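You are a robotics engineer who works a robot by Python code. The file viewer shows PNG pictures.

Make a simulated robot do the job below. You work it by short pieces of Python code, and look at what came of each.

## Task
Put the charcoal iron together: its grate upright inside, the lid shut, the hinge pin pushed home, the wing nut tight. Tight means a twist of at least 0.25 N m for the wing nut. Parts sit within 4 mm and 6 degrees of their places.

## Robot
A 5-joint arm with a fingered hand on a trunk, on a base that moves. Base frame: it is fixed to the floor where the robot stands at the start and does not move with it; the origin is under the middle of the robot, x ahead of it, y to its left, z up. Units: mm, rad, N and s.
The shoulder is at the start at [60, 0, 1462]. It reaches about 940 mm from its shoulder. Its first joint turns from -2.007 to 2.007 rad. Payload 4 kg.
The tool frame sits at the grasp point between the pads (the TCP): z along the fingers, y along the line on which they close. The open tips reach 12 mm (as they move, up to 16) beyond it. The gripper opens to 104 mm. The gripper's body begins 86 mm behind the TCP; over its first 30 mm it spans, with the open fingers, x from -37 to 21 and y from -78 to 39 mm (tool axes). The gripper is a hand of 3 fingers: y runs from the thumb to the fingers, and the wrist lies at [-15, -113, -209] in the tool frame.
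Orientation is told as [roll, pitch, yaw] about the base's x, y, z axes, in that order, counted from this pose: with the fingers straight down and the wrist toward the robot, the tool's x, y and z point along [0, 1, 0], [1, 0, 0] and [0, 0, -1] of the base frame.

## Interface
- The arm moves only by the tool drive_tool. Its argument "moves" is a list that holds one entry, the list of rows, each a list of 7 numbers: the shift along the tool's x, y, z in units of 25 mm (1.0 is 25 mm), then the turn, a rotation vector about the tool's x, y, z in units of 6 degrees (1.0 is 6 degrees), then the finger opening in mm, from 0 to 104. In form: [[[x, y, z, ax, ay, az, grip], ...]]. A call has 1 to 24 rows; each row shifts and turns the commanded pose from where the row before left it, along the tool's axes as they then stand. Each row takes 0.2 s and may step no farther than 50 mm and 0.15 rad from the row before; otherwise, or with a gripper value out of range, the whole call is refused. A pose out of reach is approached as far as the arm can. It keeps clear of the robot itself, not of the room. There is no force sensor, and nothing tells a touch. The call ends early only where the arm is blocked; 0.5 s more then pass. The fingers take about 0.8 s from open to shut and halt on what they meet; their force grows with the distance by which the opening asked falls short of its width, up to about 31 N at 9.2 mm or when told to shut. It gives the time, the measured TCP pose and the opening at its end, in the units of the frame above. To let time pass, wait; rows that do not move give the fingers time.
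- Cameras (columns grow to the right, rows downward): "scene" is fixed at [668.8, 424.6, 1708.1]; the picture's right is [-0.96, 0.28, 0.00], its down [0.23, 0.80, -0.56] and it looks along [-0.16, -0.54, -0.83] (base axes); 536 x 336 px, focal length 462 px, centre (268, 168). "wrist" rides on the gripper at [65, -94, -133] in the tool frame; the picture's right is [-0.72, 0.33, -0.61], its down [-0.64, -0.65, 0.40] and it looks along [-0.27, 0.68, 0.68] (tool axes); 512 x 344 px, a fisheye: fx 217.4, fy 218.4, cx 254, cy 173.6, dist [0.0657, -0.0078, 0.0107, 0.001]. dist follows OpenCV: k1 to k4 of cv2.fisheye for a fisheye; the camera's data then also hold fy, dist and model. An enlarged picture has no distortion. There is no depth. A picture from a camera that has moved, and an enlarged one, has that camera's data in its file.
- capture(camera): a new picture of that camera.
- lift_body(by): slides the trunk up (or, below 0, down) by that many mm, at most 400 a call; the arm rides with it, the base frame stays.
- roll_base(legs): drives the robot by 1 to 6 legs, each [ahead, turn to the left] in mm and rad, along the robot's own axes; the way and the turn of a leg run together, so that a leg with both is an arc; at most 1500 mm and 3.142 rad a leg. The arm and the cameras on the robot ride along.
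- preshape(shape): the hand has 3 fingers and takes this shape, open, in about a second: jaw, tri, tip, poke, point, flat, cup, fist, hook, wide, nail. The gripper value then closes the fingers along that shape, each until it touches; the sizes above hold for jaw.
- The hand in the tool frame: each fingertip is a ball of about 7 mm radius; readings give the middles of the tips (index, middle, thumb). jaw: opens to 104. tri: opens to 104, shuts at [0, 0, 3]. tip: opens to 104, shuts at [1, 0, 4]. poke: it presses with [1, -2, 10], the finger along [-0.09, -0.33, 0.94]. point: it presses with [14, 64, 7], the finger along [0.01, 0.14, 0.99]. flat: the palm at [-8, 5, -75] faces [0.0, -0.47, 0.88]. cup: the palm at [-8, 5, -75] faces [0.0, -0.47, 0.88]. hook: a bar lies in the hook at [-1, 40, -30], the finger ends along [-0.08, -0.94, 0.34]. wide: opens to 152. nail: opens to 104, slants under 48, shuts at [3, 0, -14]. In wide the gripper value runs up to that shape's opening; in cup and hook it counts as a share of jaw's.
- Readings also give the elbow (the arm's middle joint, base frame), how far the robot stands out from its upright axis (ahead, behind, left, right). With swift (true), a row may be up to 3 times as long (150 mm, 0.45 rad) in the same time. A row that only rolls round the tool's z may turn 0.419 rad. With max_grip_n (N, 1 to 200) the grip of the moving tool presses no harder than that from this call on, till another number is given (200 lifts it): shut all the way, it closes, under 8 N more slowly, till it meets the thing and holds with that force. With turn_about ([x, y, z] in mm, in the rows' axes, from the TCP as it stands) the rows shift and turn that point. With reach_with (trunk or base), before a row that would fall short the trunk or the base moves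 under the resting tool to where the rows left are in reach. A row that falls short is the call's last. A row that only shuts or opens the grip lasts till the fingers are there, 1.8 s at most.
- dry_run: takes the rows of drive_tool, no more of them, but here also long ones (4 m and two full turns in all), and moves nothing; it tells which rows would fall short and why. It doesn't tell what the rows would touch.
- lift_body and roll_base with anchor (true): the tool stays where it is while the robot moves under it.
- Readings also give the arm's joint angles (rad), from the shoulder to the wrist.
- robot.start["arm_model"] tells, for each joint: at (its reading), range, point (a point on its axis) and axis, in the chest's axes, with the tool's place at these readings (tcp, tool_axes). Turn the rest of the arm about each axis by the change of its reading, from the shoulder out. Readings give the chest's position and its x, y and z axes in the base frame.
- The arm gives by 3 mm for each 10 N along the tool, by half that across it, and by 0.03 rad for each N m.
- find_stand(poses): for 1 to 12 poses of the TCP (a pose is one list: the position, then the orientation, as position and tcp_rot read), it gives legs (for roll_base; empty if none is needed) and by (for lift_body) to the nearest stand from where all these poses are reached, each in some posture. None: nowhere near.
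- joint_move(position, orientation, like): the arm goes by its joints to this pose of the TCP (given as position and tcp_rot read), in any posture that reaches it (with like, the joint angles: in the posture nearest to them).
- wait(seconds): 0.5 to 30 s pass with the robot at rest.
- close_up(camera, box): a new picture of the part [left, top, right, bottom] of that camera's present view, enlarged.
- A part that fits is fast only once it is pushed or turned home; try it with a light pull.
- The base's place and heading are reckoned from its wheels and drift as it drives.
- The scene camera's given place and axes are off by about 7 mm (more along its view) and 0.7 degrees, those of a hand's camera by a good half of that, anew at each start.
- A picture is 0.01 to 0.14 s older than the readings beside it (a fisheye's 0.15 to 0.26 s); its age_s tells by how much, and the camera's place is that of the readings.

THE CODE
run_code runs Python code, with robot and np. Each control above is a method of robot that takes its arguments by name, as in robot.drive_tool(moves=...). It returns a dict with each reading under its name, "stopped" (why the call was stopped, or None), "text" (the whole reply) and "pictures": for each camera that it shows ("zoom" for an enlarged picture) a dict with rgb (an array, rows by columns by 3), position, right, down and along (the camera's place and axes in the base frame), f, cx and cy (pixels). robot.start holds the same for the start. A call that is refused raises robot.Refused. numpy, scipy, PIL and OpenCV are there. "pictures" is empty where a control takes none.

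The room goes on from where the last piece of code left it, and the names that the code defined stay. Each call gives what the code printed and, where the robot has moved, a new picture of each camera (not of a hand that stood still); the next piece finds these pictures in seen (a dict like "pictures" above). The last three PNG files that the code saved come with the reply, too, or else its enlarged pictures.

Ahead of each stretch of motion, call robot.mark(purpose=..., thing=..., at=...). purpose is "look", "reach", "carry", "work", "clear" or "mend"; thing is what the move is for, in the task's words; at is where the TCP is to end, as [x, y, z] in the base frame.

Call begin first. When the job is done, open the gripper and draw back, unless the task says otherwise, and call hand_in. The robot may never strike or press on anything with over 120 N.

Request:
begin()

```text
The code runs in /workdir/runs/start0.
time: 0.0
position: [188.4, -257.0, 1021.0]
tcp_rot: [0.051, -0.484, -1.212]
width: 103.7
shape: jaw
fingertips: [[6.7, 58.7, 2.6], [-11.3, 58.8, 3.9], [0.5, -59.1, 2.4]]
joint angles: [1.166, 1.623, 0.0, 2.398, 0.0, -2.011, 0.051]
elbow: [191.7, -309.3, 1406.4]
trunk travel left (down, up): [-975.0, 15.0]
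robot x, y, heading: [-1.6, 0.5, -0.001]
stands out: [286.0, 286.0, 326.0, 393.0]
chest position: [-0.2, 0.0, 1461.1]
chest axes: [[1.0, 0.0, 0.0], [0.0, 1.0, 0.0], [0.0, 0.0, 1.0]]
at 0 s; pictures: scene, wrist
```

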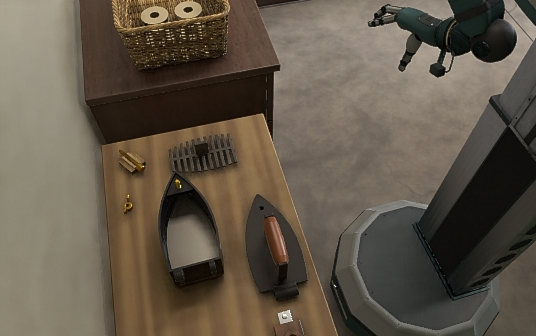

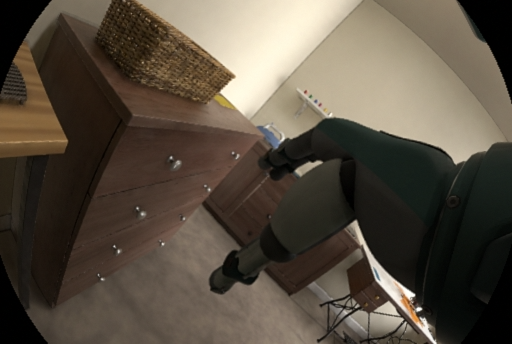

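```python
import json
for k,v in robot.start.items():
    if k not in('pictures',): print(k, v)
for k,p in robot.start['pictures'].items():
    print(k,{a:b for a,b in p.items() if a!='rgb'})
from PIL import Image
def save(p,name,s=1):
    im=Image.fromarray(p['rgb'] if isinstance(p,dict) else p)
    if s!=1: im=im.resize((im.width*s,im.height*s),Image.LANCZOS)
    im.save(name)
r=robot.close_up(camera='scene',box=[90,110,350,336])
print(r['pictures'].keys(), r['pictures']['zoom']['rgb'].shape,{a:b for a,b in r['pictures']['zoom'].items() if a!='rgb'})
save(r['pictures']['zoom'],'a.png')
```

```text
stopped None
text time: 0.0
position: [188.4, -257.0, 1021.0]
tcp_rot: [0.051, -0.484, -1.212]
width: 103.7
shape: jaw
fingertips: [[6.7, 58.7, 2.6], [-11.3, 58.8, 3.9], [0.5, -59.1, 2.4]]
joint angles: [1.166, 1.623, 0.0, 2.398, 0.0, -2.011, 0.051]
elbow: [191.7, -309.3, 1406.4]
trunk travel left (down, up): [-975.0, 15.0]
robot x, y, heading: [-1.6, 0.5, -0.001]
stands out: [286.0, 286.0, 326.0, 393.0]
chest position: [-0.2, 0.0, 1461.1]
chest axes: [[1.0, 0.0, 0.0], [0.0, 1.0, 0.0], [0.0, 0.0, 1.0]]
time 0.0
position [188.4, -257.0, 1021.0]
tcp_rot [0.051, -0.484, -1.212]
width 103.7
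shape jaw
fingertips [[6.7, 58.7, 2.6], [-11.3, 58.8, 3.9], [0.5, -59.1, 2.4]]
joint angles [1.166, 1.623, 0.0, 2.398, 0.0, -2.011, 0.051]
elbow [191.7, -309.3, 1406.4]
trunk travel left (down, up) [-975.0, 15.0]
robot x, y, heading [-1.6, 0.5, -0.001]
stands out [286.0, 286.0, 326.0, 393.0]
chest position [-0.2, 0.0, 1461.1]
chest axes [[1.0, 0.0, 0.0], [0.0, 1.0, 0.0], [0.0, 0.0, 1.0]]
arm_model {'at': [1.16623, 1.62228, 0.0, 2.39861, 0.0, -2.0101, 0.05027], 'range': [[-1.95477, 1.95477], [-0.31416, 2.70526], [0.0, 0.0], [0.03491, 2.56563], [0.0, 0.0], [-2.00713, 2.00713], [-3.00197, 3.00197]], 'point': [[60.0, 0.0, -99.9], [60.0, 0.0, 0.1], [100.0, -93.4, -5.2], [192.6, -309.7, -54.7], [167.6, -251.3, -155.9], [94.5, -80.5, -309.7], [119.4, -138.8, -339.5]], 'axis': [[0.0, 0.0, -1.0], [0.9193, 0.3936, 0.0], [0.0, 0.0, 0.0], [0.9193, 0.3936, 0.0], [0.0, 0.0, 0.0], [0.9193, 0.3936, 0.0], [0.3561, -0.8317, -0.426]], 'slides': [False, False, False, False, False, False, False], 'tcp': [188.0, -256.2, -441.1], 'tool_axes': [[0.9265, 0.3735, 0.0454], [0.3112, -0.8286, 0.4653], [0.2114, -0.417, -0.884]]}
scene {'position': array([ 668.8,  424.6, 1708.1]), 'right': array([-0.9609,  0.2769,  0.    ]), 'down': array([ 0.2291,  0.7952, -0.5614]), 'along': array([-0.1555, -0.5395, -0.8275]), 'f': 461.6, 'cx': 268.0, 'cy': 168.0, 'age_s': 0.047}
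wrist {'position': array([ 192. , -100.2, 1096.7]), 'right': array([-0.6951, -0.2822,  0.6613]), 'down': array([-0.7111,  0.134 , -0.6902]), 'along': array([ 0.1062, -0.95  , -0.2938]), 'f': 217.4, 'cx': 254.0, 'cy': 173.6, 'fy': 218.4, 'dist': array([ 0.0657, -0.0078,  0.0107,  0.001 ]), 'model': 'fisheye', 'age_s': 0.176}
dict_keys(['zoom']) (336, 536, 3) {'position': array([ 668.8,  424.6, 1708.1]), 'right': array([-0.9609,  0.2769,  0.    ]), 'down': array([ 0.2291,  0.7952, -0.5614]), 'along': array([-0.1555, -0.5395, -0.8275]), 'f': 686.2, 'cx': 339.4, 'cy': 86.2, 'age_s': 0.047}
at 0 s; pictures: a.png
```

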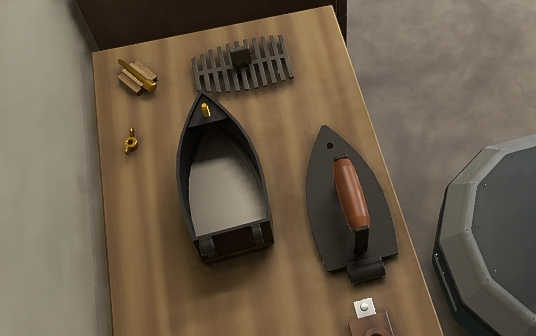

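```python
Z={}
def zoom(cam,box,name=None,s=2):
    r=robot.close_up(camera=cam,box=box)
    p=r['pictures']['zoom']
    if name:
        Z[name]=p
        save(p,name+'.png',s)
    print(name,p['rgb'].shape,p['f'],p['cx'],p['cy'])
    return p
zoom('scene',[110,135,200,191],'z_pin')
zoom('scene',[155,122,250,182],'z_grate')
zoom('scene',[100,170,190,226],'z_nut')
```

```text
z_pin (336, 536, 3) 2748.9 941.0 197.8
z_grate (336, 536, 3) 2584.8 634.8 257.6
z_nut (336, 536, 3) 2748.9 1000.5 -10.7
at 0 s; pictures: z_pin.png, z_grate.png, z_nut.png
```

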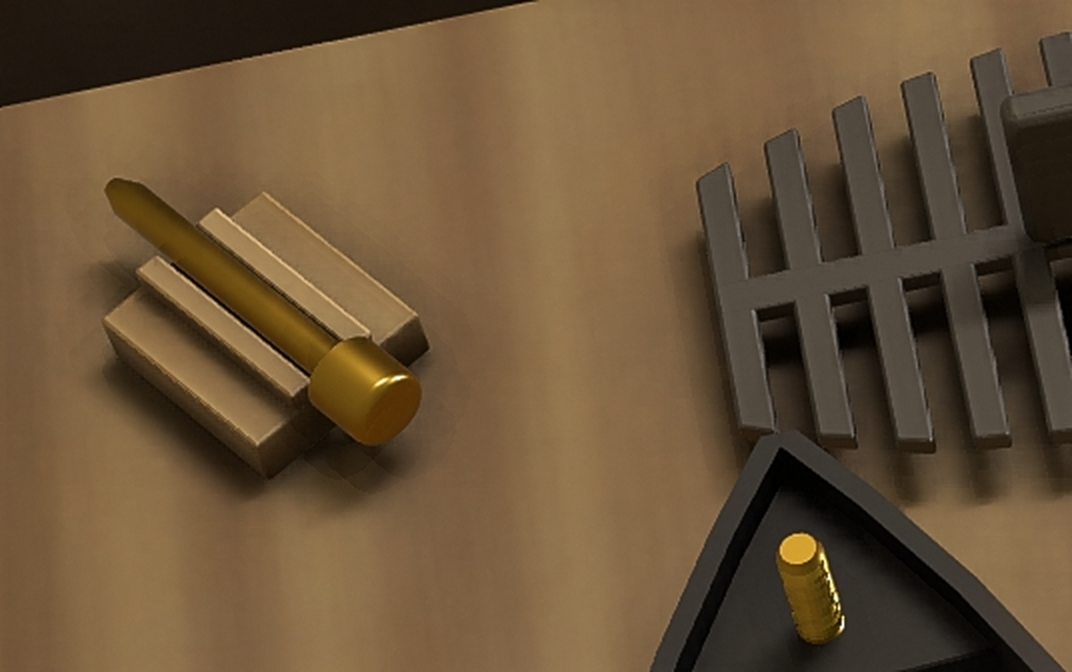

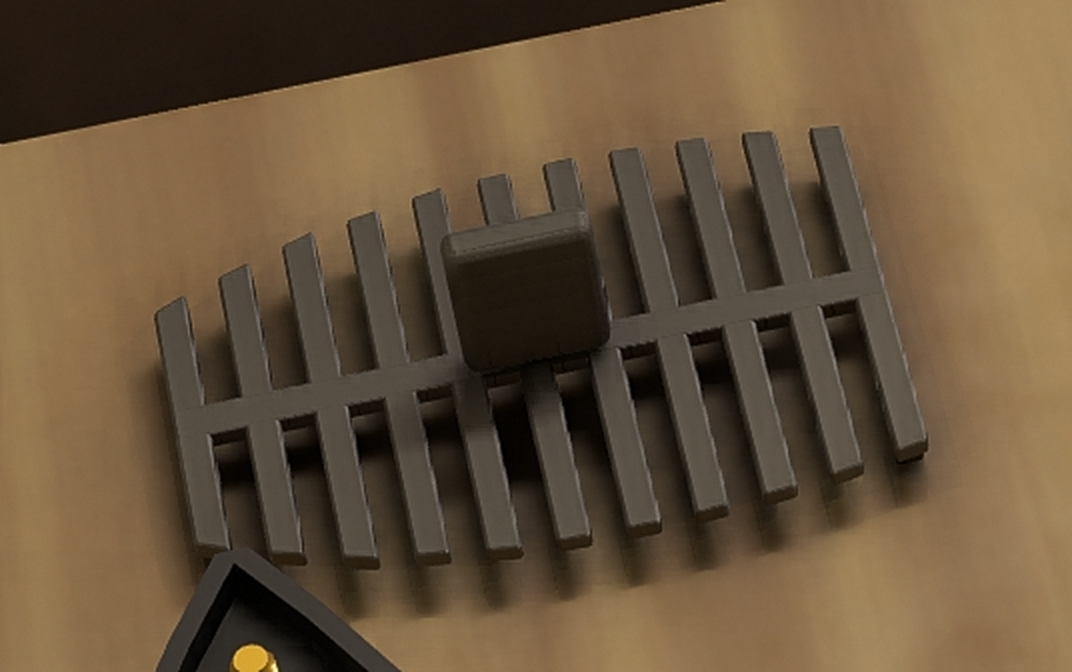

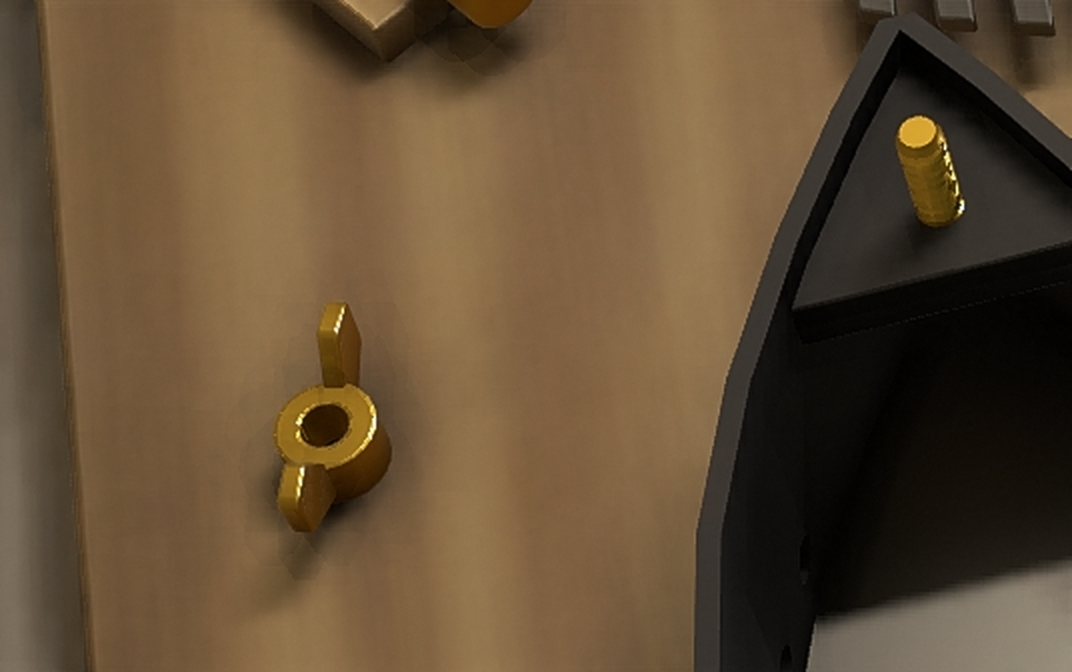

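```python
zoom('scene',[150,238,240,294],'z_hinge')
zoom('scene',[235,185,325,241],'z_lidtip')
zoom('scene',[235,250,340,316],'z_lidend')
```

```text
z_hinge (336, 536, 3) 2748.9 702.8 -415.6
z_lidtip (336, 536, 3) 2748.9 196.5 -100.0
z_lidend (336, 536, 3) 2349.8 168.7 -417.5
at 0 s; pictures: z_hinge.png, z_lidtip.png, z_lidend.png
```

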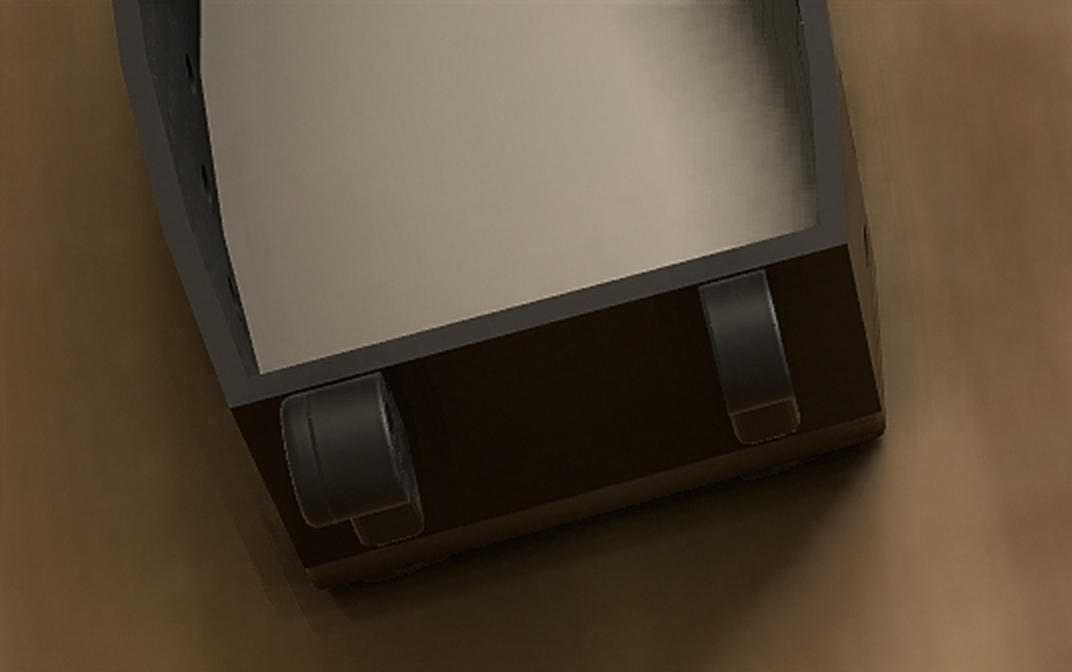

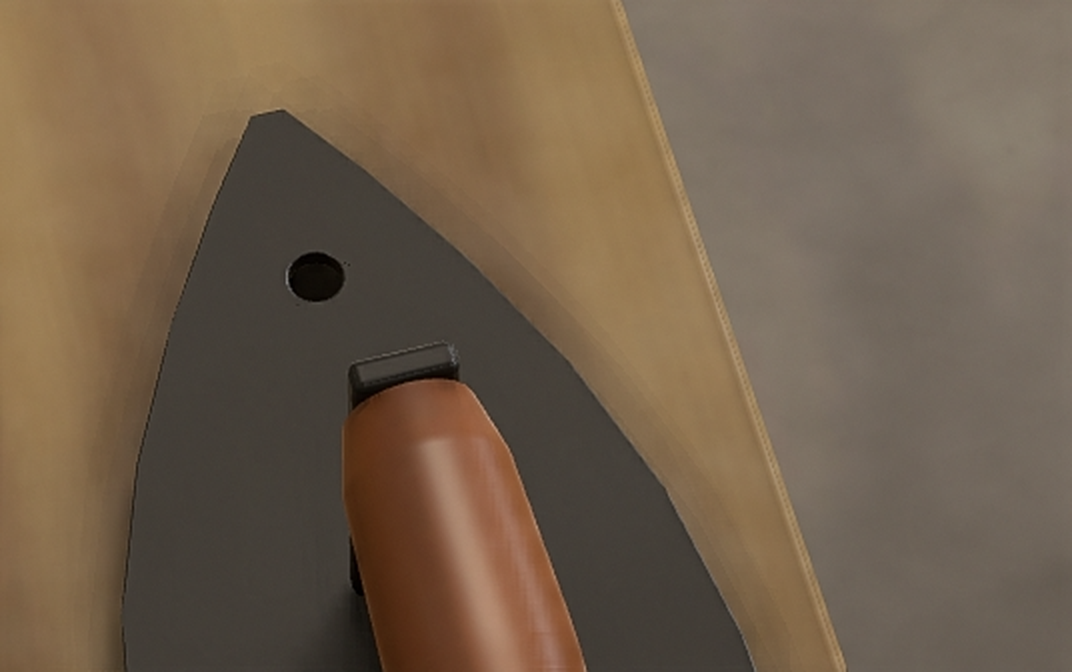

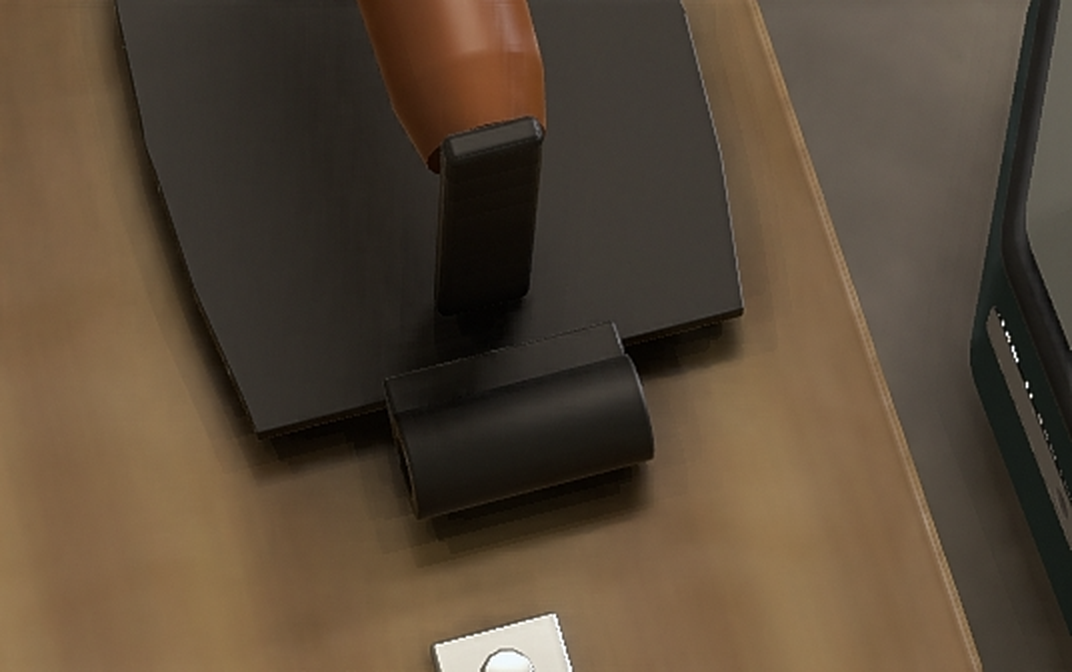

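```python
def bright(p,name,g=0.5,s=2):
    a=(p['rgb']/255.)**g
    save((a*255).astype(np.uint8),name+'.png',s)
p=zoom('scene',[130,165,260,247]);Z['b1']=p;bright(p,'b1')
p=zoom('scene',[130,215,260,297]);Z['b2']=p;bright(p,'b2')
p=zoom('scene',[200,190,400,336]);Z['b3']=p;bright(p,'b3',0.6)
```

```text
None (336, 536, 3) 1891.3 567.1 12.3
None (336, 536, 3) 1891.3 567.1 -192.6
None (336, 536, 3) 1062.3 194.4 -50.6
at 0 s; pictures: b1.png, b2.png, b3.png
```

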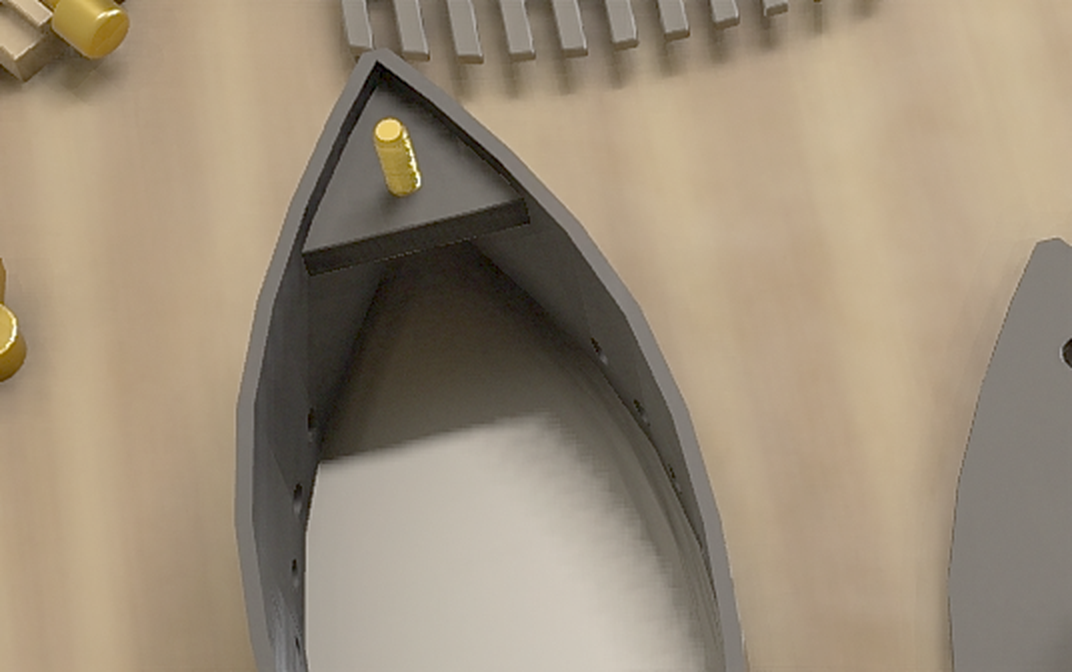

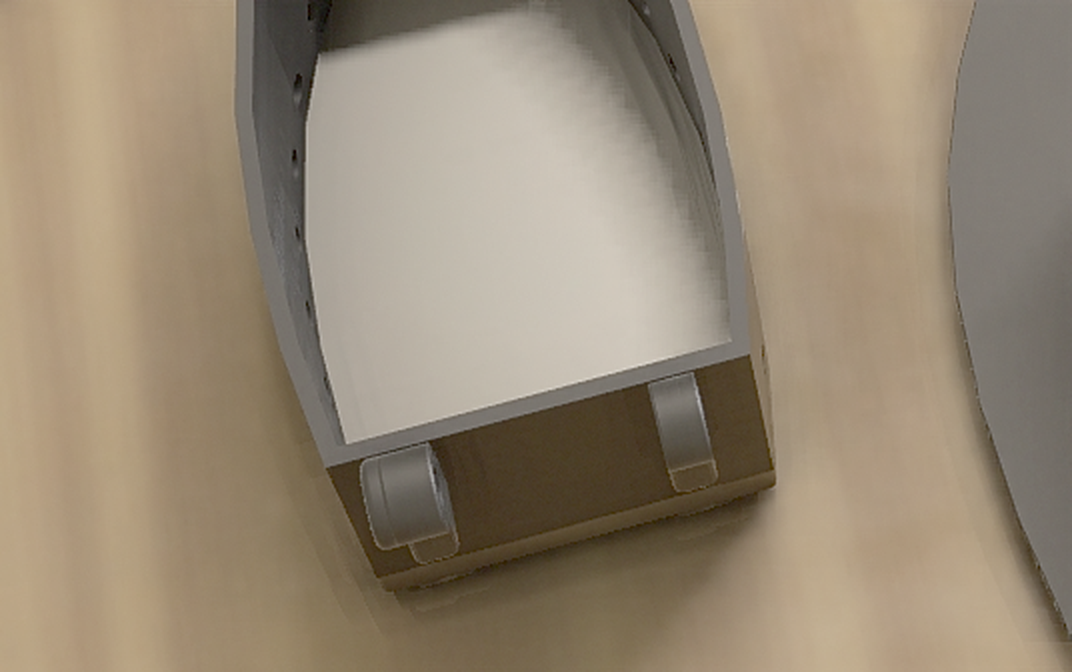

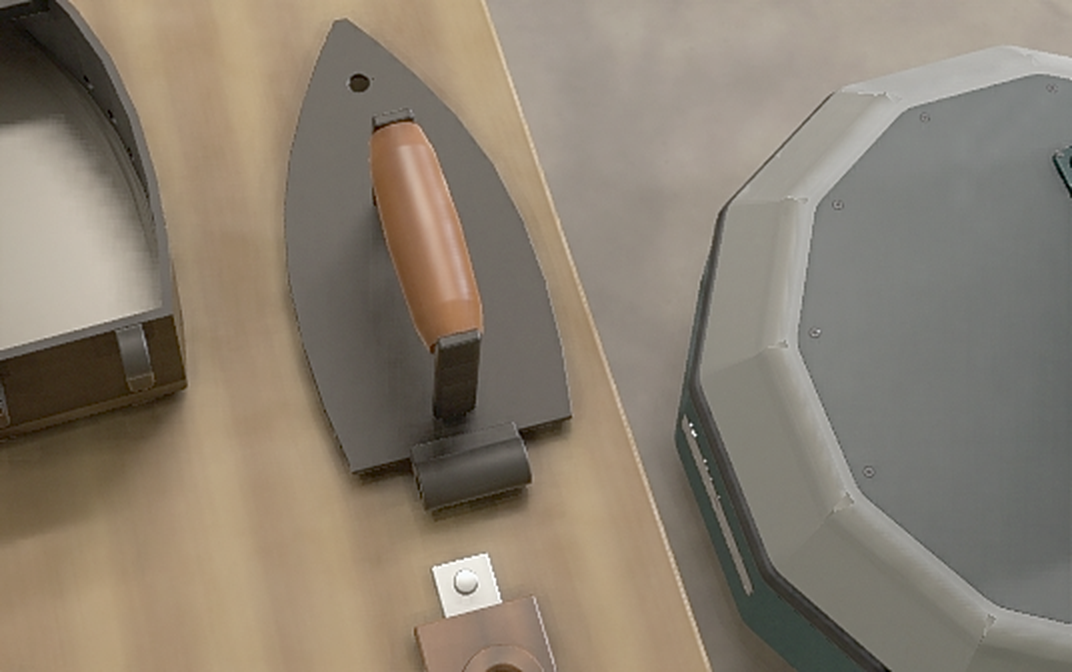

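```python
import cv2
from scipy.spatial.transform import Rotation as Rot
def ray(p,u,v):
    if p.get('model')=='fisheye':
        K=np.array([[p['f'],0,p['cx']],[0,p['fy'],p['cy']],[0,0,1.]])
        xd=(u-p['cx'])/p['f']; yd=(v-p['cy'])/p['fy']
        td=np.hypot(xd,yd); k=p['dist']; t=td
        for _ in range(30):
            f=t*(1+k[0]*t**2+k[1]*t**4+k[2]*t**6+k[3]*t**8)-td
            df=1+3*k[0]*t**2+5*k[1]*t**4+7*k[2]*t**6+9*k[3]*t**8
            t-=f/df
        if td<1e-9: d=np.array([0,0,1.])
        else: d=np.array([np.sin(t)*xd/td,np.sin(t)*yd/td,np.cos(t)])
    else:
        d=np.array([(u-p['cx'])/p['f'],(v-p['cy'])/p.get('fy',p['f']),1.])
    w=d[0]*np.array(p['right'])+d[1]*np.array(p['down'])+d[2]*np.array(p['along'])
    return np.array(p['position'],float),w/np.linalg.norm(w)
def onz(p,u,v,z):
    o,d=ray(p,u,v); return o+d*(z-o[2])/d[2]
def proj(p,X):
    X=np.atleast_2d(np.array(X,float))-np.array(p['position'])
    c=np.stack([X@np.array(p['right']),X@np.array(p['down']),X@np.array(p['along'])],1)
    if p.get('model')=='fisheye':
        r=np.hypot(c[:,0],c[:,1]); t=np.arctan2(r,c[:,2]);k=p['dist']
        td=t*(1+k[0]*t**2+k[1]*t**4+k[2]*t**6+k[3]*t**8)
        return np.stack([p['cx']+p['f']*td*c[:,0]/np.maximum(r,1e-9),p['cy']+p['fy']*td*c[:,1]/np.maximum(r,1e-9)],1)
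    return np.stack([p['cx']+p['f']*c[:,0]/c[:,2],p['cy']+p.get('fy',p['f'])*c[:,1]/c[:,2]],1)
def tri(rs):
    A=np.zeros((3,3));b=np.zeros(3)
    for o,d in rs:
        M=np.eye(3)-np.outer(d,d);A+=M;b+=M@o
    X=np.linalg.solve(A,b)
    return X,[round(float(np.linalg.norm(np.cross(X-o,d))),2) for o,d in rs]
np.set_printoptions(precision=3,suppress=True)
p=zoom('wrist',[0,60,110,180],'w0'); print({a:b for a,b in p.items() if a!='rgb'})
p=zoom('scene',[220,90,310,146],'s_corner')
p=zoom('wrist',[40,0,290,170],'w1')
```

```text
w0 (512, 512, 3) 233.7 501.0 501.0
{'position': array([ 192. , -100.2, 1096.7]), 'right': array([-0.695, -0.282,  0.661]), 'down': array([-0.711,  0.134, -0.69 ]), 'along': array([ 0.106, -0.95 , -0.294]), 'f': 233.7, 'cx': 501.0, 'cy': 501.0, 'age_s': 0.176}
s_corner (336, 536, 3) 2748.9 285.9 465.8
w1 (512, 512, 3) 218.2 467.7 467.7
at 0 s; pictures: w0.png, s_corner.png, w1.png
```

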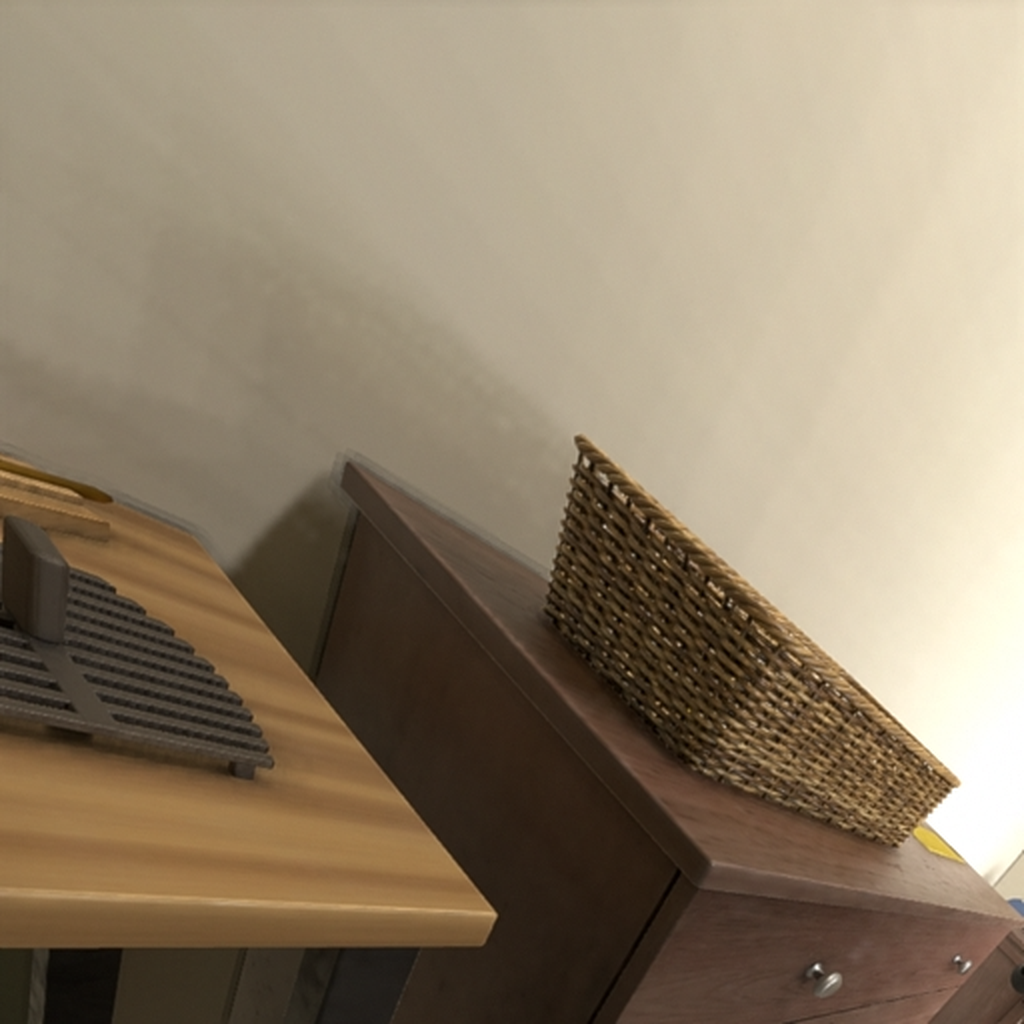

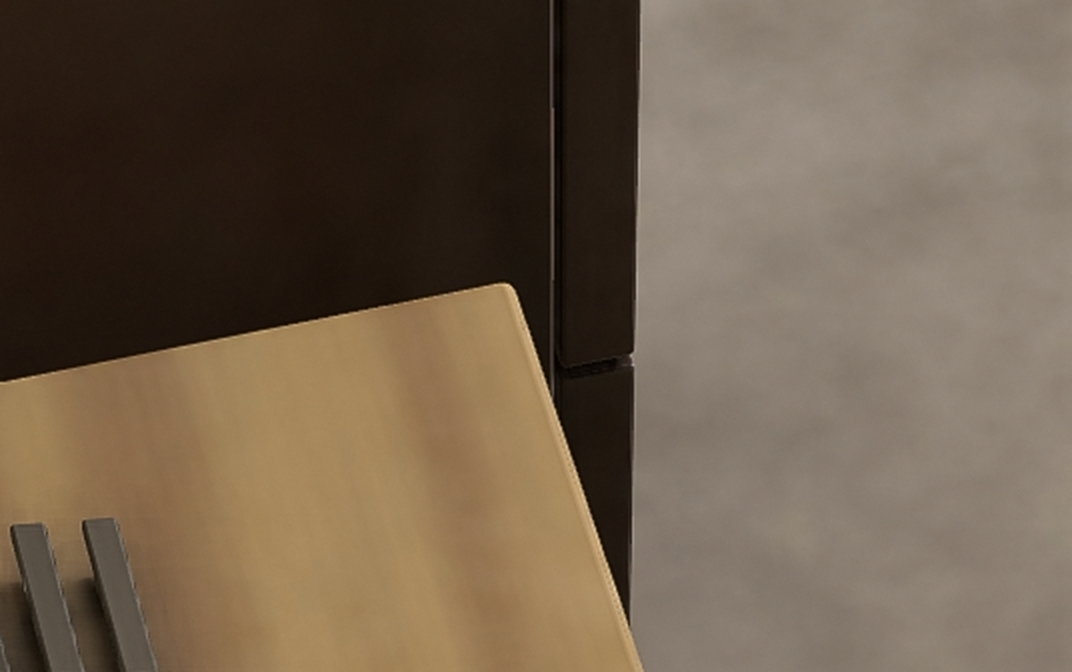

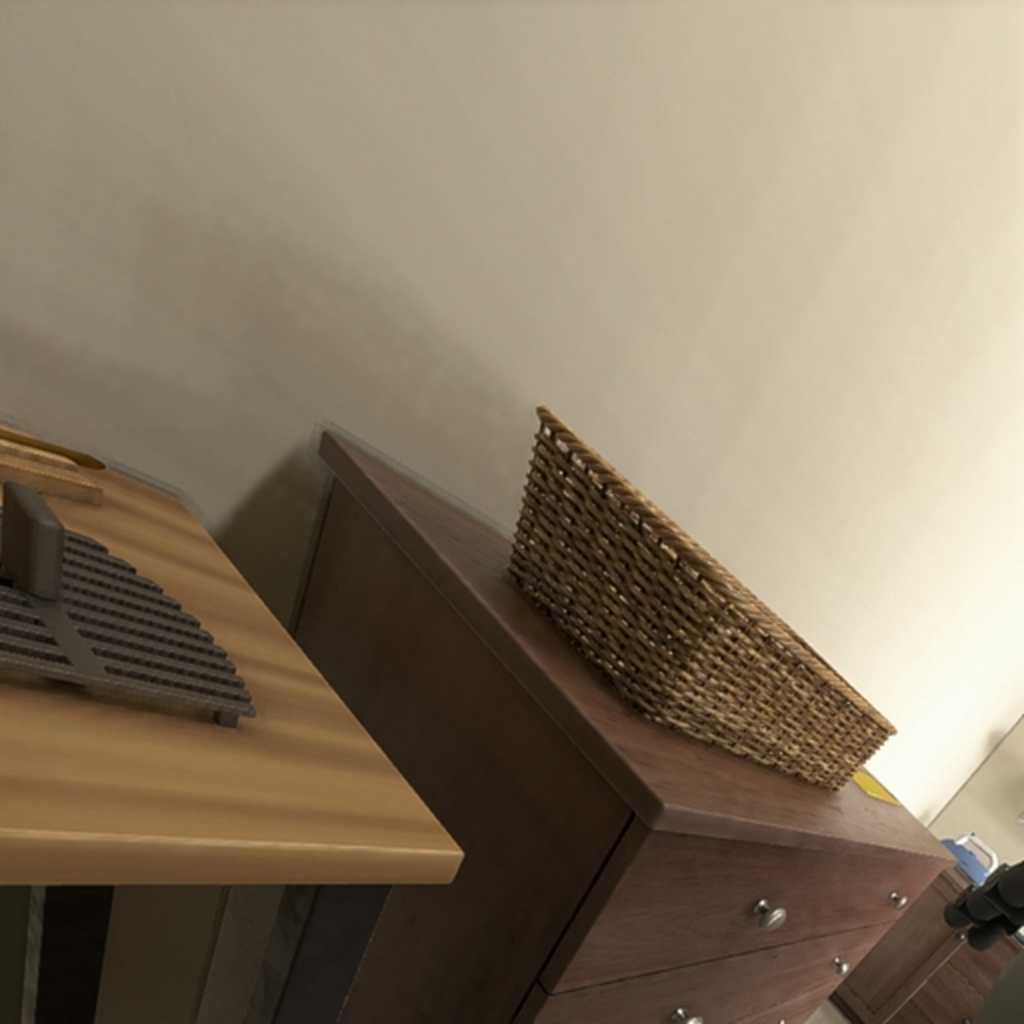

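```python
def R2(n,U,V,s=2): return ray(Z[n],U/s,V/s)
print('corner',tri([R2('w0',496,914),R2('s_corner',512,283)]))
print('grate corner',tri([R2('w0',273,762),R2('z_grate',839,127)]))
print('pin tip',tri([R2('w0',111,499),R2('z_pin',112,186)]))
print('tab top',tri([R2('w0',58,567),R2('z_grate',580,218)]))
print('tab top far',tri([R2('w0',12,519),R2('z_grate',450,243)]))
print('dresser corner',tri([R2('w0',710,862),ray(robot.start['pictures']['scene'],279,65)]))
print('far table corner',tri([R2('w0',195,538),ray(robot.start['pictures']['scene'],102.5,145.5)]))
```

```text
corner (array([ 474.485, -292.206,  847.598]), [1.89, 1.89])
grate corner (array([ 569.033, -242.186,  862.913]), [2.29, 2.29])
pin tip (array([ 820.057, -260.919,  866.051]), [2.2, 2.2])
tab top (array([ 627.505, -203.572,  900.62 ]), [2.82, 2.82])
tab top far (array([ 653.141, -200.96 ,  903.598]), [3.84, 3.84])
dresser corner (array([ 419.701, -346.344,  945.66 ]), [0.22, 0.22])
far table corner (array([ 859.303, -299.524,  849.368]), [2.32, 2.32])
at 0 s; pictures: none, as the robot has not moved
```

```python
T=848
def P(n,U,V,z,s=2): return onz(Z[n],U/s,V/s,z)
def vert(n,top,bot,zb,s=2):
    B=P(n,*bot,zb,s); o,d=R2(n,*top,s)
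    t=((B[:2]-o[:2])@d[:2])/(d[:2]@d[:2]); X=o+t*d
    return B,X
print('body corner L',vert('z_hinge',(230,407),(316,588),T))
print('body corner R',vert('z_hinge',(847,243),(886,432),T))
print('grate tab',vert('z_grate',(452,258),(472,368),T+13))
print('grate corners',[P('z_grate',*q,T+13) for q in[(839,127),(927,440),(155,313),(196,545),(180,422),(880,280)]])
print('nut',P('z_nut',325,425,T+14),P('z_nut',338,305,T+24),P('z_nut',292,500,T+24))
print('pin',P('z_pin',112,186,T+18),P('z_pin',392,410,T+18))
print('lid',[P('z_lidend',*q,T+12) for q in[(256,433),(743,310)]],P('z_lidtip',267,113,T+5),P('z_lidtip',316,276,T+6))
print('lid post',vert('z_lidend',(447,155),(438,308),T+10))
print('table edge',P('b3',485,0,T),P('b3',710,670,T))
print('other',P('b3',465,580,T+5))
```

```text
body corner L (array([752.012,  80.438, 848.   ]), array([752.099,  80.459, 925.746]))
body corner R (array([657.968,  80.232, 848.   ]), array([657.853,  80.235, 925.26 ]))
grate tab (array([ 654.427, -206.788,  861.   ]), array([ 653.669, -206.77 ,  897.602]))
grate corners [array([ 568.847, -246.612,  861.   ]), array([ 570.424, -164.115,  861.   ]), array([ 713.719, -238.222,  861.   ]), array([ 715.07 , -179.491,  861.   ]), array([ 713.259, -209.859,  861.   ]), array([ 570.03 , -205.527,  861.   ])]
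nut [ 820.009 -117.458  862.   ] [ 813.285 -134.899  872.   ] [825.365 -97.674 872.   ]
pin [ 820.406 -263.795  866.   ] [ 775.992 -197.562  866.   ]
lid [array([602.056, 138.938, 860.   ]), array([508.188, 141.517, 860.   ])] [548.976 -73.434 853.   ] [549.663 -38.01  854.   ]
lid post (array([562.675, 124.634, 858.   ]), array([562.436, 124.719, 932.193]))
table edge [479.414 -67.839 848.   ] [487.311 250.299 848.   ]
other [569.916 191.531 853.   ]
at 0 s; pictures: none, as the robot has not moved
```

```python
p=zoom('scene',[355,0,485,82]);Z['h1']=p;bright(p,'h1',0.7)
p=zoom('wrist',[190,100,350,310]);Z['h2']=p;bright(p,'h2',0.6)
AM=robot.start['arm_model']
JI=[0,1,3,5,6]
def fk(q,chest=np.array([0,0,1461.1]),heading=0.,pts=False):
    # q: 5 joints
    R=np.eye(3);t=np.zeros(3);out=[]
    for k,j in enumerate(JI):
        ax=np.array(AM['axis'][j]);ax=ax/np.linalg.norm(ax);pt=np.array(AM['point'][j])
        out.append(R@pt+t)
        Rj=Rot.from_rotvec(ax*(q[k]-AM['at'][j])).as_matrix()
        t=t+R@(pt-Rj@pt);R=R@Rj
    A=np.array(AM['tool_axes']).T;u,_,vt=np.linalg.svd(A);A=u@vt
    H=Rot.from_euler('z',heading).as_matrix()
    pos=H@(R@np.array(AM['tcp'])+t)+chest;Rt=H@R@A
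    if pts: return pos,Rt,[H@o+chest for o in out]
    return pos,Rt
R0=np.array([[0,1,0],[1,0,0],[0,0,-1.]]).T
def rpy2R(r): return Rot.from_euler('xyz',r).as_matrix()@R0
def R2rpy(R): return Rot.from_matrix(R@R0.T).as_euler('xyz')
q0=np.array(robot.start['joint angles'])[JI]
pos,Rt,pts=fk(q0,pts=True);print(pos,R2rpy(Rt))
aT=Rt.T@np.array(AM['axis'][6]);aT/=np.linalg.norm(aT);print(aT,Rt.T@(pts[3]-pos),Rt.T@(pts[4]-pos),Rt.T@np.array(AM['axis'][5]))
print(np.linalg.norm(pts[2]-pts[1]),np.linalg.norm(pts[3]-pts[2]))
pos,Rt,pts=fk([0,0,0,0,0],pts=True);print(pos,R2rpy(Rt),pts)
```

```text
None (336, 536, 3) 1891.3 -354.8 688.4
None (512, 512, 3) 460.9 212.7 169.2
[ 188.098 -256.199 1019.953] [ 0.052 -0.485 -1.212]
[-0.     0.601  0.799] [ -15.042 -113.547 -209.188] [ -15.099  -71.355 -153.27 ] [ 0.999 -0.04   0.031]
341.32080217883 356.6248028390622
[  95.168   15.077 2390.519] [-3.142 -0.646  3.141] [array([  60. ,    0. , 1361.2]), array([  60. ,    0. , 1461.2]), array([  97.391,    0.   , 1800.467]), array([  59.95 ,    0.031, 2155.121]), array([  59.91 ,   -0.025, 2225.17 ])]
at 0 s; pictures: h1.png, h2.png
```

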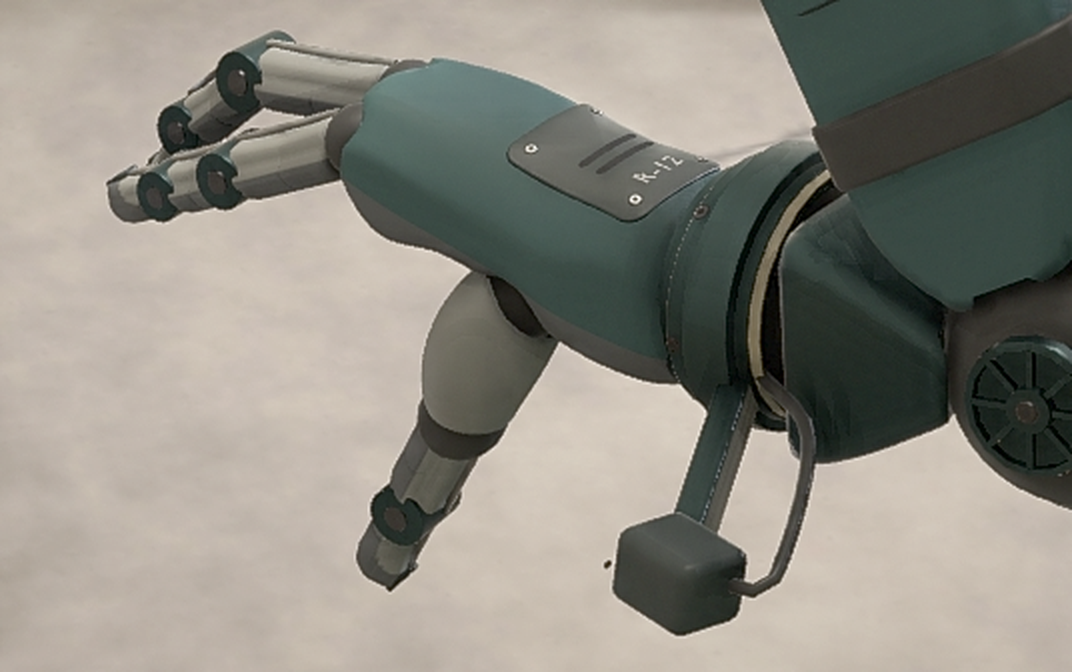

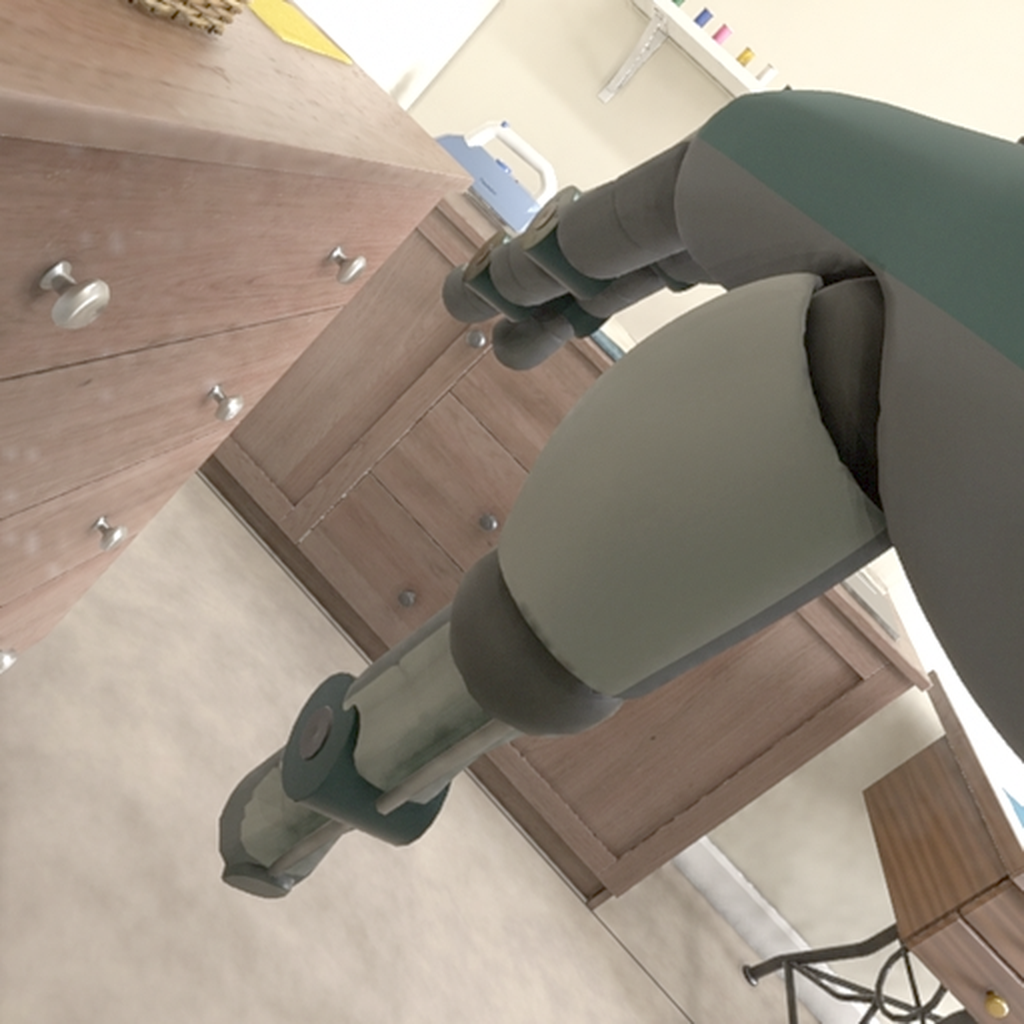

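```python
zt=925.5
outer_L=[(376,48),(348,82),(322,137),(289,208),(259,300),(238,410),(236,528)]
outer_R=[(388,48),(422,80),(492,142),(572,218),(636,304),(686,405),(720,520)]
print([P('b1',*q,zt)[:2].round(1).tolist() for q in outer_L]);print([P('b1',*q,zt)[:2].round(1).tolist() for q in outer_R])
print('inner rear',P('z_hinge',259,373,zt),P('z_hinge',818,226,zt))
print('shelf',P('z_nut',793,311,zt-5),P('b1',525,199,zt-5))
print('stud',vert('z_nut',(917,132),(941,212),zt-5))
for z in (920,925,930):
  print('knuckles',z,P('z_hinge',290,460,z),P('z_hinge',400,440,z),P('z_hinge',714,345,z),P('z_hinge',779,330,z))
print('lid knuckle',P('z_lidend',405,465,T+11),P('z_lidend',646,405,T+11))
print('nut',vert('z_nut',(325,425),(341,457),T))
def zs(cam,c,half,name,g=0.6,s=2):
    box=[c[0]-half[0],c[1]-half[1],c[0]+half[0],c[1]+half[1]]
    r=robot.close_up(camera=cam,box=[float(b) for b in box]);p=r['pictures']['zoom'];Z[name]=p;bright(p,name,g,s);return p
p=zs('scene',(178,184),(22,14),'stud',0.8);print(p['f'])
p=zs('scene',(128,204),(22,14),'nut',0.8)
p=zs('scene',(182,276),(25,16),'kn',0.45)
```

```text
[[705.1, -131.1], [713.4, -123.0], [722.2, -108.8], [733.2, -90.7], [744.1, -67.2], [753.3, -39.0], [758.3, -8.6]]
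[[702.2, -130.3], [695.7, -118.5], [682.5, -95.8], [667.9, -69.0], [658.0, -41.2], [652.3, -11.3], [651.2, 20.1]]
inner rear [747.089  76.247 925.5  ] [661.484  76.423 925.5  ]
shelf [732.328 -80.324 920.5  ] [677.862 -80.633 920.5  ]
stud (array([705.335, -92.671, 920.5  ]), array([705.298, -92.673, 945.485]))
knuckles 920 [745.437  88.667 920.   ] [729.087  90.13  920.   ] [680.768  88.431 920.   ] [670.804  88.806 920.   ]
knuckles 925 [744.95   90.798 925.   ] [728.704  92.252 925.   ] [680.693  90.563 925.   ] [670.791  90.937 925.   ]
knuckles 930 [744.464  92.93  930.   ] [728.322  94.374 930.   ] [680.617  92.696 930.   ] [670.778  93.067 930.   ]
lid knuckle [577.264 151.976 859.   ] [531.161 153.496 859.   ]
nut (array([ 820.502, -119.039,  848.   ]), array([ 820.454, -119.053,  859.511]))
5538.9
at 0 s; pictures: stud.png, nut.png, kn.png
```

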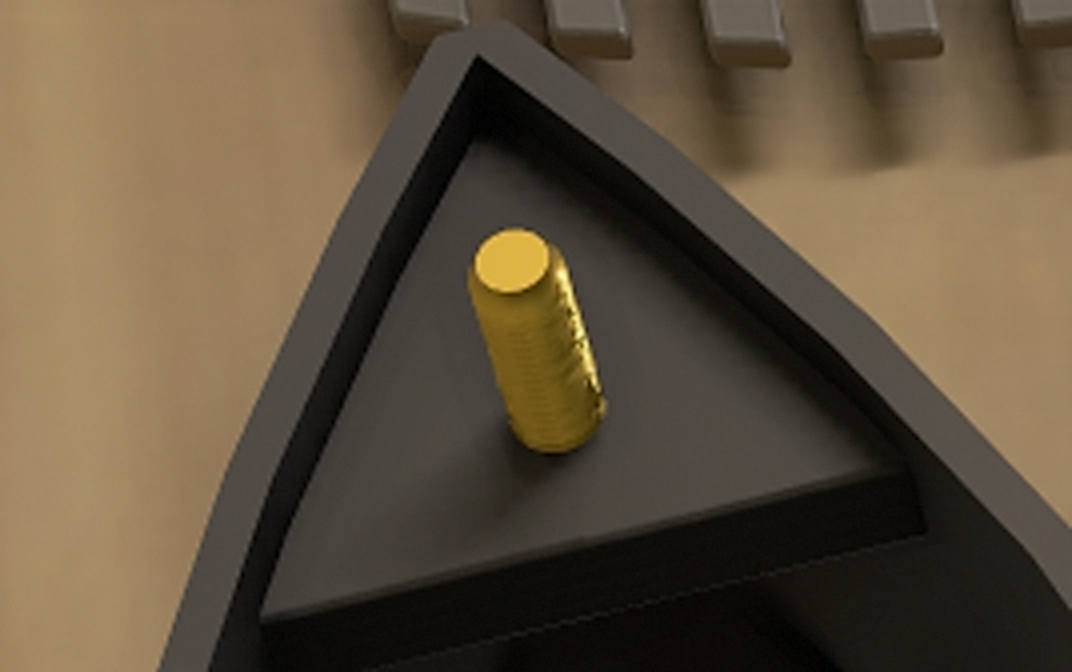

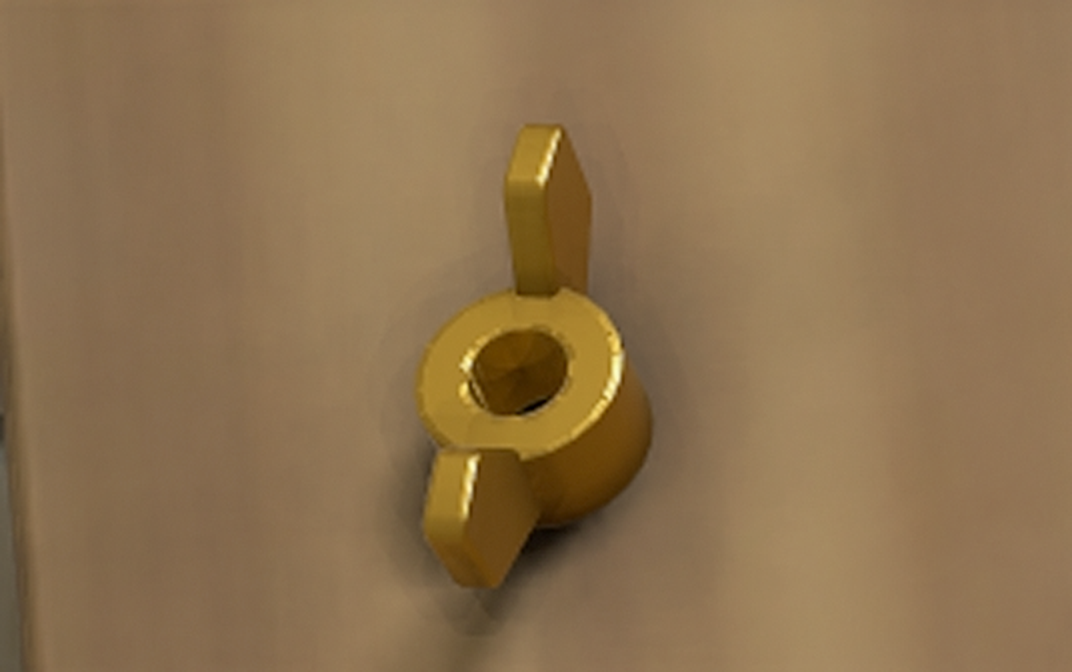

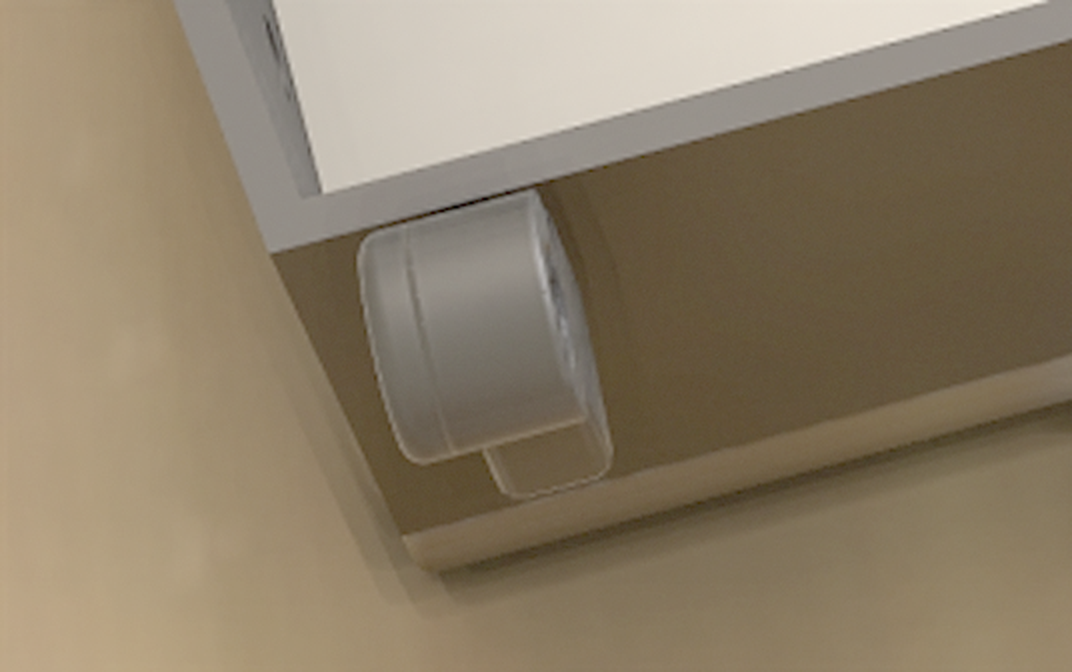

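```python
def Rz(a): return Rot.from_euler('z',a).as_matrix()
def Ry(a): return Rot.from_euler('y',a).as_matrix()
def Rx(a): return Rot.from_euler('x',a).as_matrix()
rad=np.radians;deg=np.degrees
B0=np.arctan2(aT[1],aT[2])          # tilt of the roll axis when the fingers point straight down
Ra=Ry(B0)@R0
WT=np.array([-15.04,-113.55,-209.19])
S={}
def upd(r,setcmd=False):
    S['r']=r;S['p']=np.array(r['position']);S['R']=rpy2R(r['tcp_rot'])
    ch=np.array(r['chest position']);ax=np.array(r['chest axes'])
    S['head']=r['robot x, y, heading'][2]
    S['sh']=ch+60*np.array([np.cos(S['head']),np.sin(S['head']),0])
    if setcmd: S['cp']=S['p'].copy();S['cR']=S['R'].copy();S['g']=S.get('g',104.)
    return r
def show(r):
    print('t',r['time'],'pos',r['position'],'rot',r['tcp_rot'],'w',r['width'],'stopped',r['stopped'])
    print('  tips',r['fingertips'],'q',r['joint angles'],'chest',r['chest position'],r['robot x, y, heading'])
    if 'cp' in S: print('  err',(S['p']-S['cp']).round(2),'rot err deg',deg(Rot.from_matrix(S['R']@S['cR'].T).as_rotvec()).round(2))
def feas(p,beta,psi,sh=None,off=np.zeros(3)):
    # tool orientation with the roll axis leaning beta outward in the arm's plane, psi = azimuth + roll; p is the place of tool point off
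    sh=S['sh'] if sh is None else sh
    A=np.arctan2(p[1]-sh[1],p[0]-sh[0])
    for _ in range(30):
        R=Rz(A)@Ry(-beta)@Rz(psi-A)@Ra
        w=np.array(p)+R@(WT-off);A=np.arctan2(w[1]-sh[1],w[0]-sh[0])
    return R
def param(p,R,sh=None):
    sh=S['sh'] if sh is None else sh
    w=p+R@WT;A=np.arctan2(w[1]-sh[1],w[0]-sh[0])
    a=Rz(-A)@R@aT;beta=np.arctan2(a[0],-a[2])
    M=(Rz(A)@Ry(-beta)).T@R@Ra.T;rho=np.arctan2(M[1,0],M[0,0])
    return beta,A+rho,A,a[1]
print(deg(B0),Ra@aT)
upd(robot.start,True);print(deg(param(S['p'],S['R'])))
robot.mark(purpose='reach',thing='grate',at=[641,-207,890])
r=upd(robot.roll_base(legs=[[165,0]]),True);show(r)
r=upd(robot.lift_body(by=-160,anchor=True),True);show(r)
print(deg(param(S['p'],S['R'])))
```

```text
36.95224584827216 [-0. -0. -1.]
[ 64.74  -69.528 -66.526  -0.319]
t 1.8 pos [352.7, -257.0, 1021.4] rot [0.051, -0.484, -1.212] w 103.7 stopped None
  tips [[6.7, 58.7, 2.6], [-11.3, 58.8, 3.9], [0.5, -59.1, 2.4]] q [1.166, 1.623, 0.0, 2.398, 0.0, -2.011, 0.051] chest [166.3, -0.6, 1463.0] [163.7, -2.3, 0.001]
  err [0. 0. 0.] rot err deg [0. 0. 0.]
t 3.0 pos [352.4, -258.2, 1020.4] rot [0.051, -0.481, -1.211] w 103.7 stopped None
  tips [[6.7, 58.7, 2.6], [-11.3, 58.8, 3.9], [0.5, -59.1, 2.4]] q [1.166, 1.536, 0.0, 2.492, 0.0, -2.016, 0.051] chest [163.0, -0.2, 1431.1] [163.6, -2.3, 0.001]
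  err [0. 0. 0.] rot err deg [0. 0. 0.]
[ 64.569 -69.487 -66.482  -0.304]
at 3 s; pictures: scene, wrist
```

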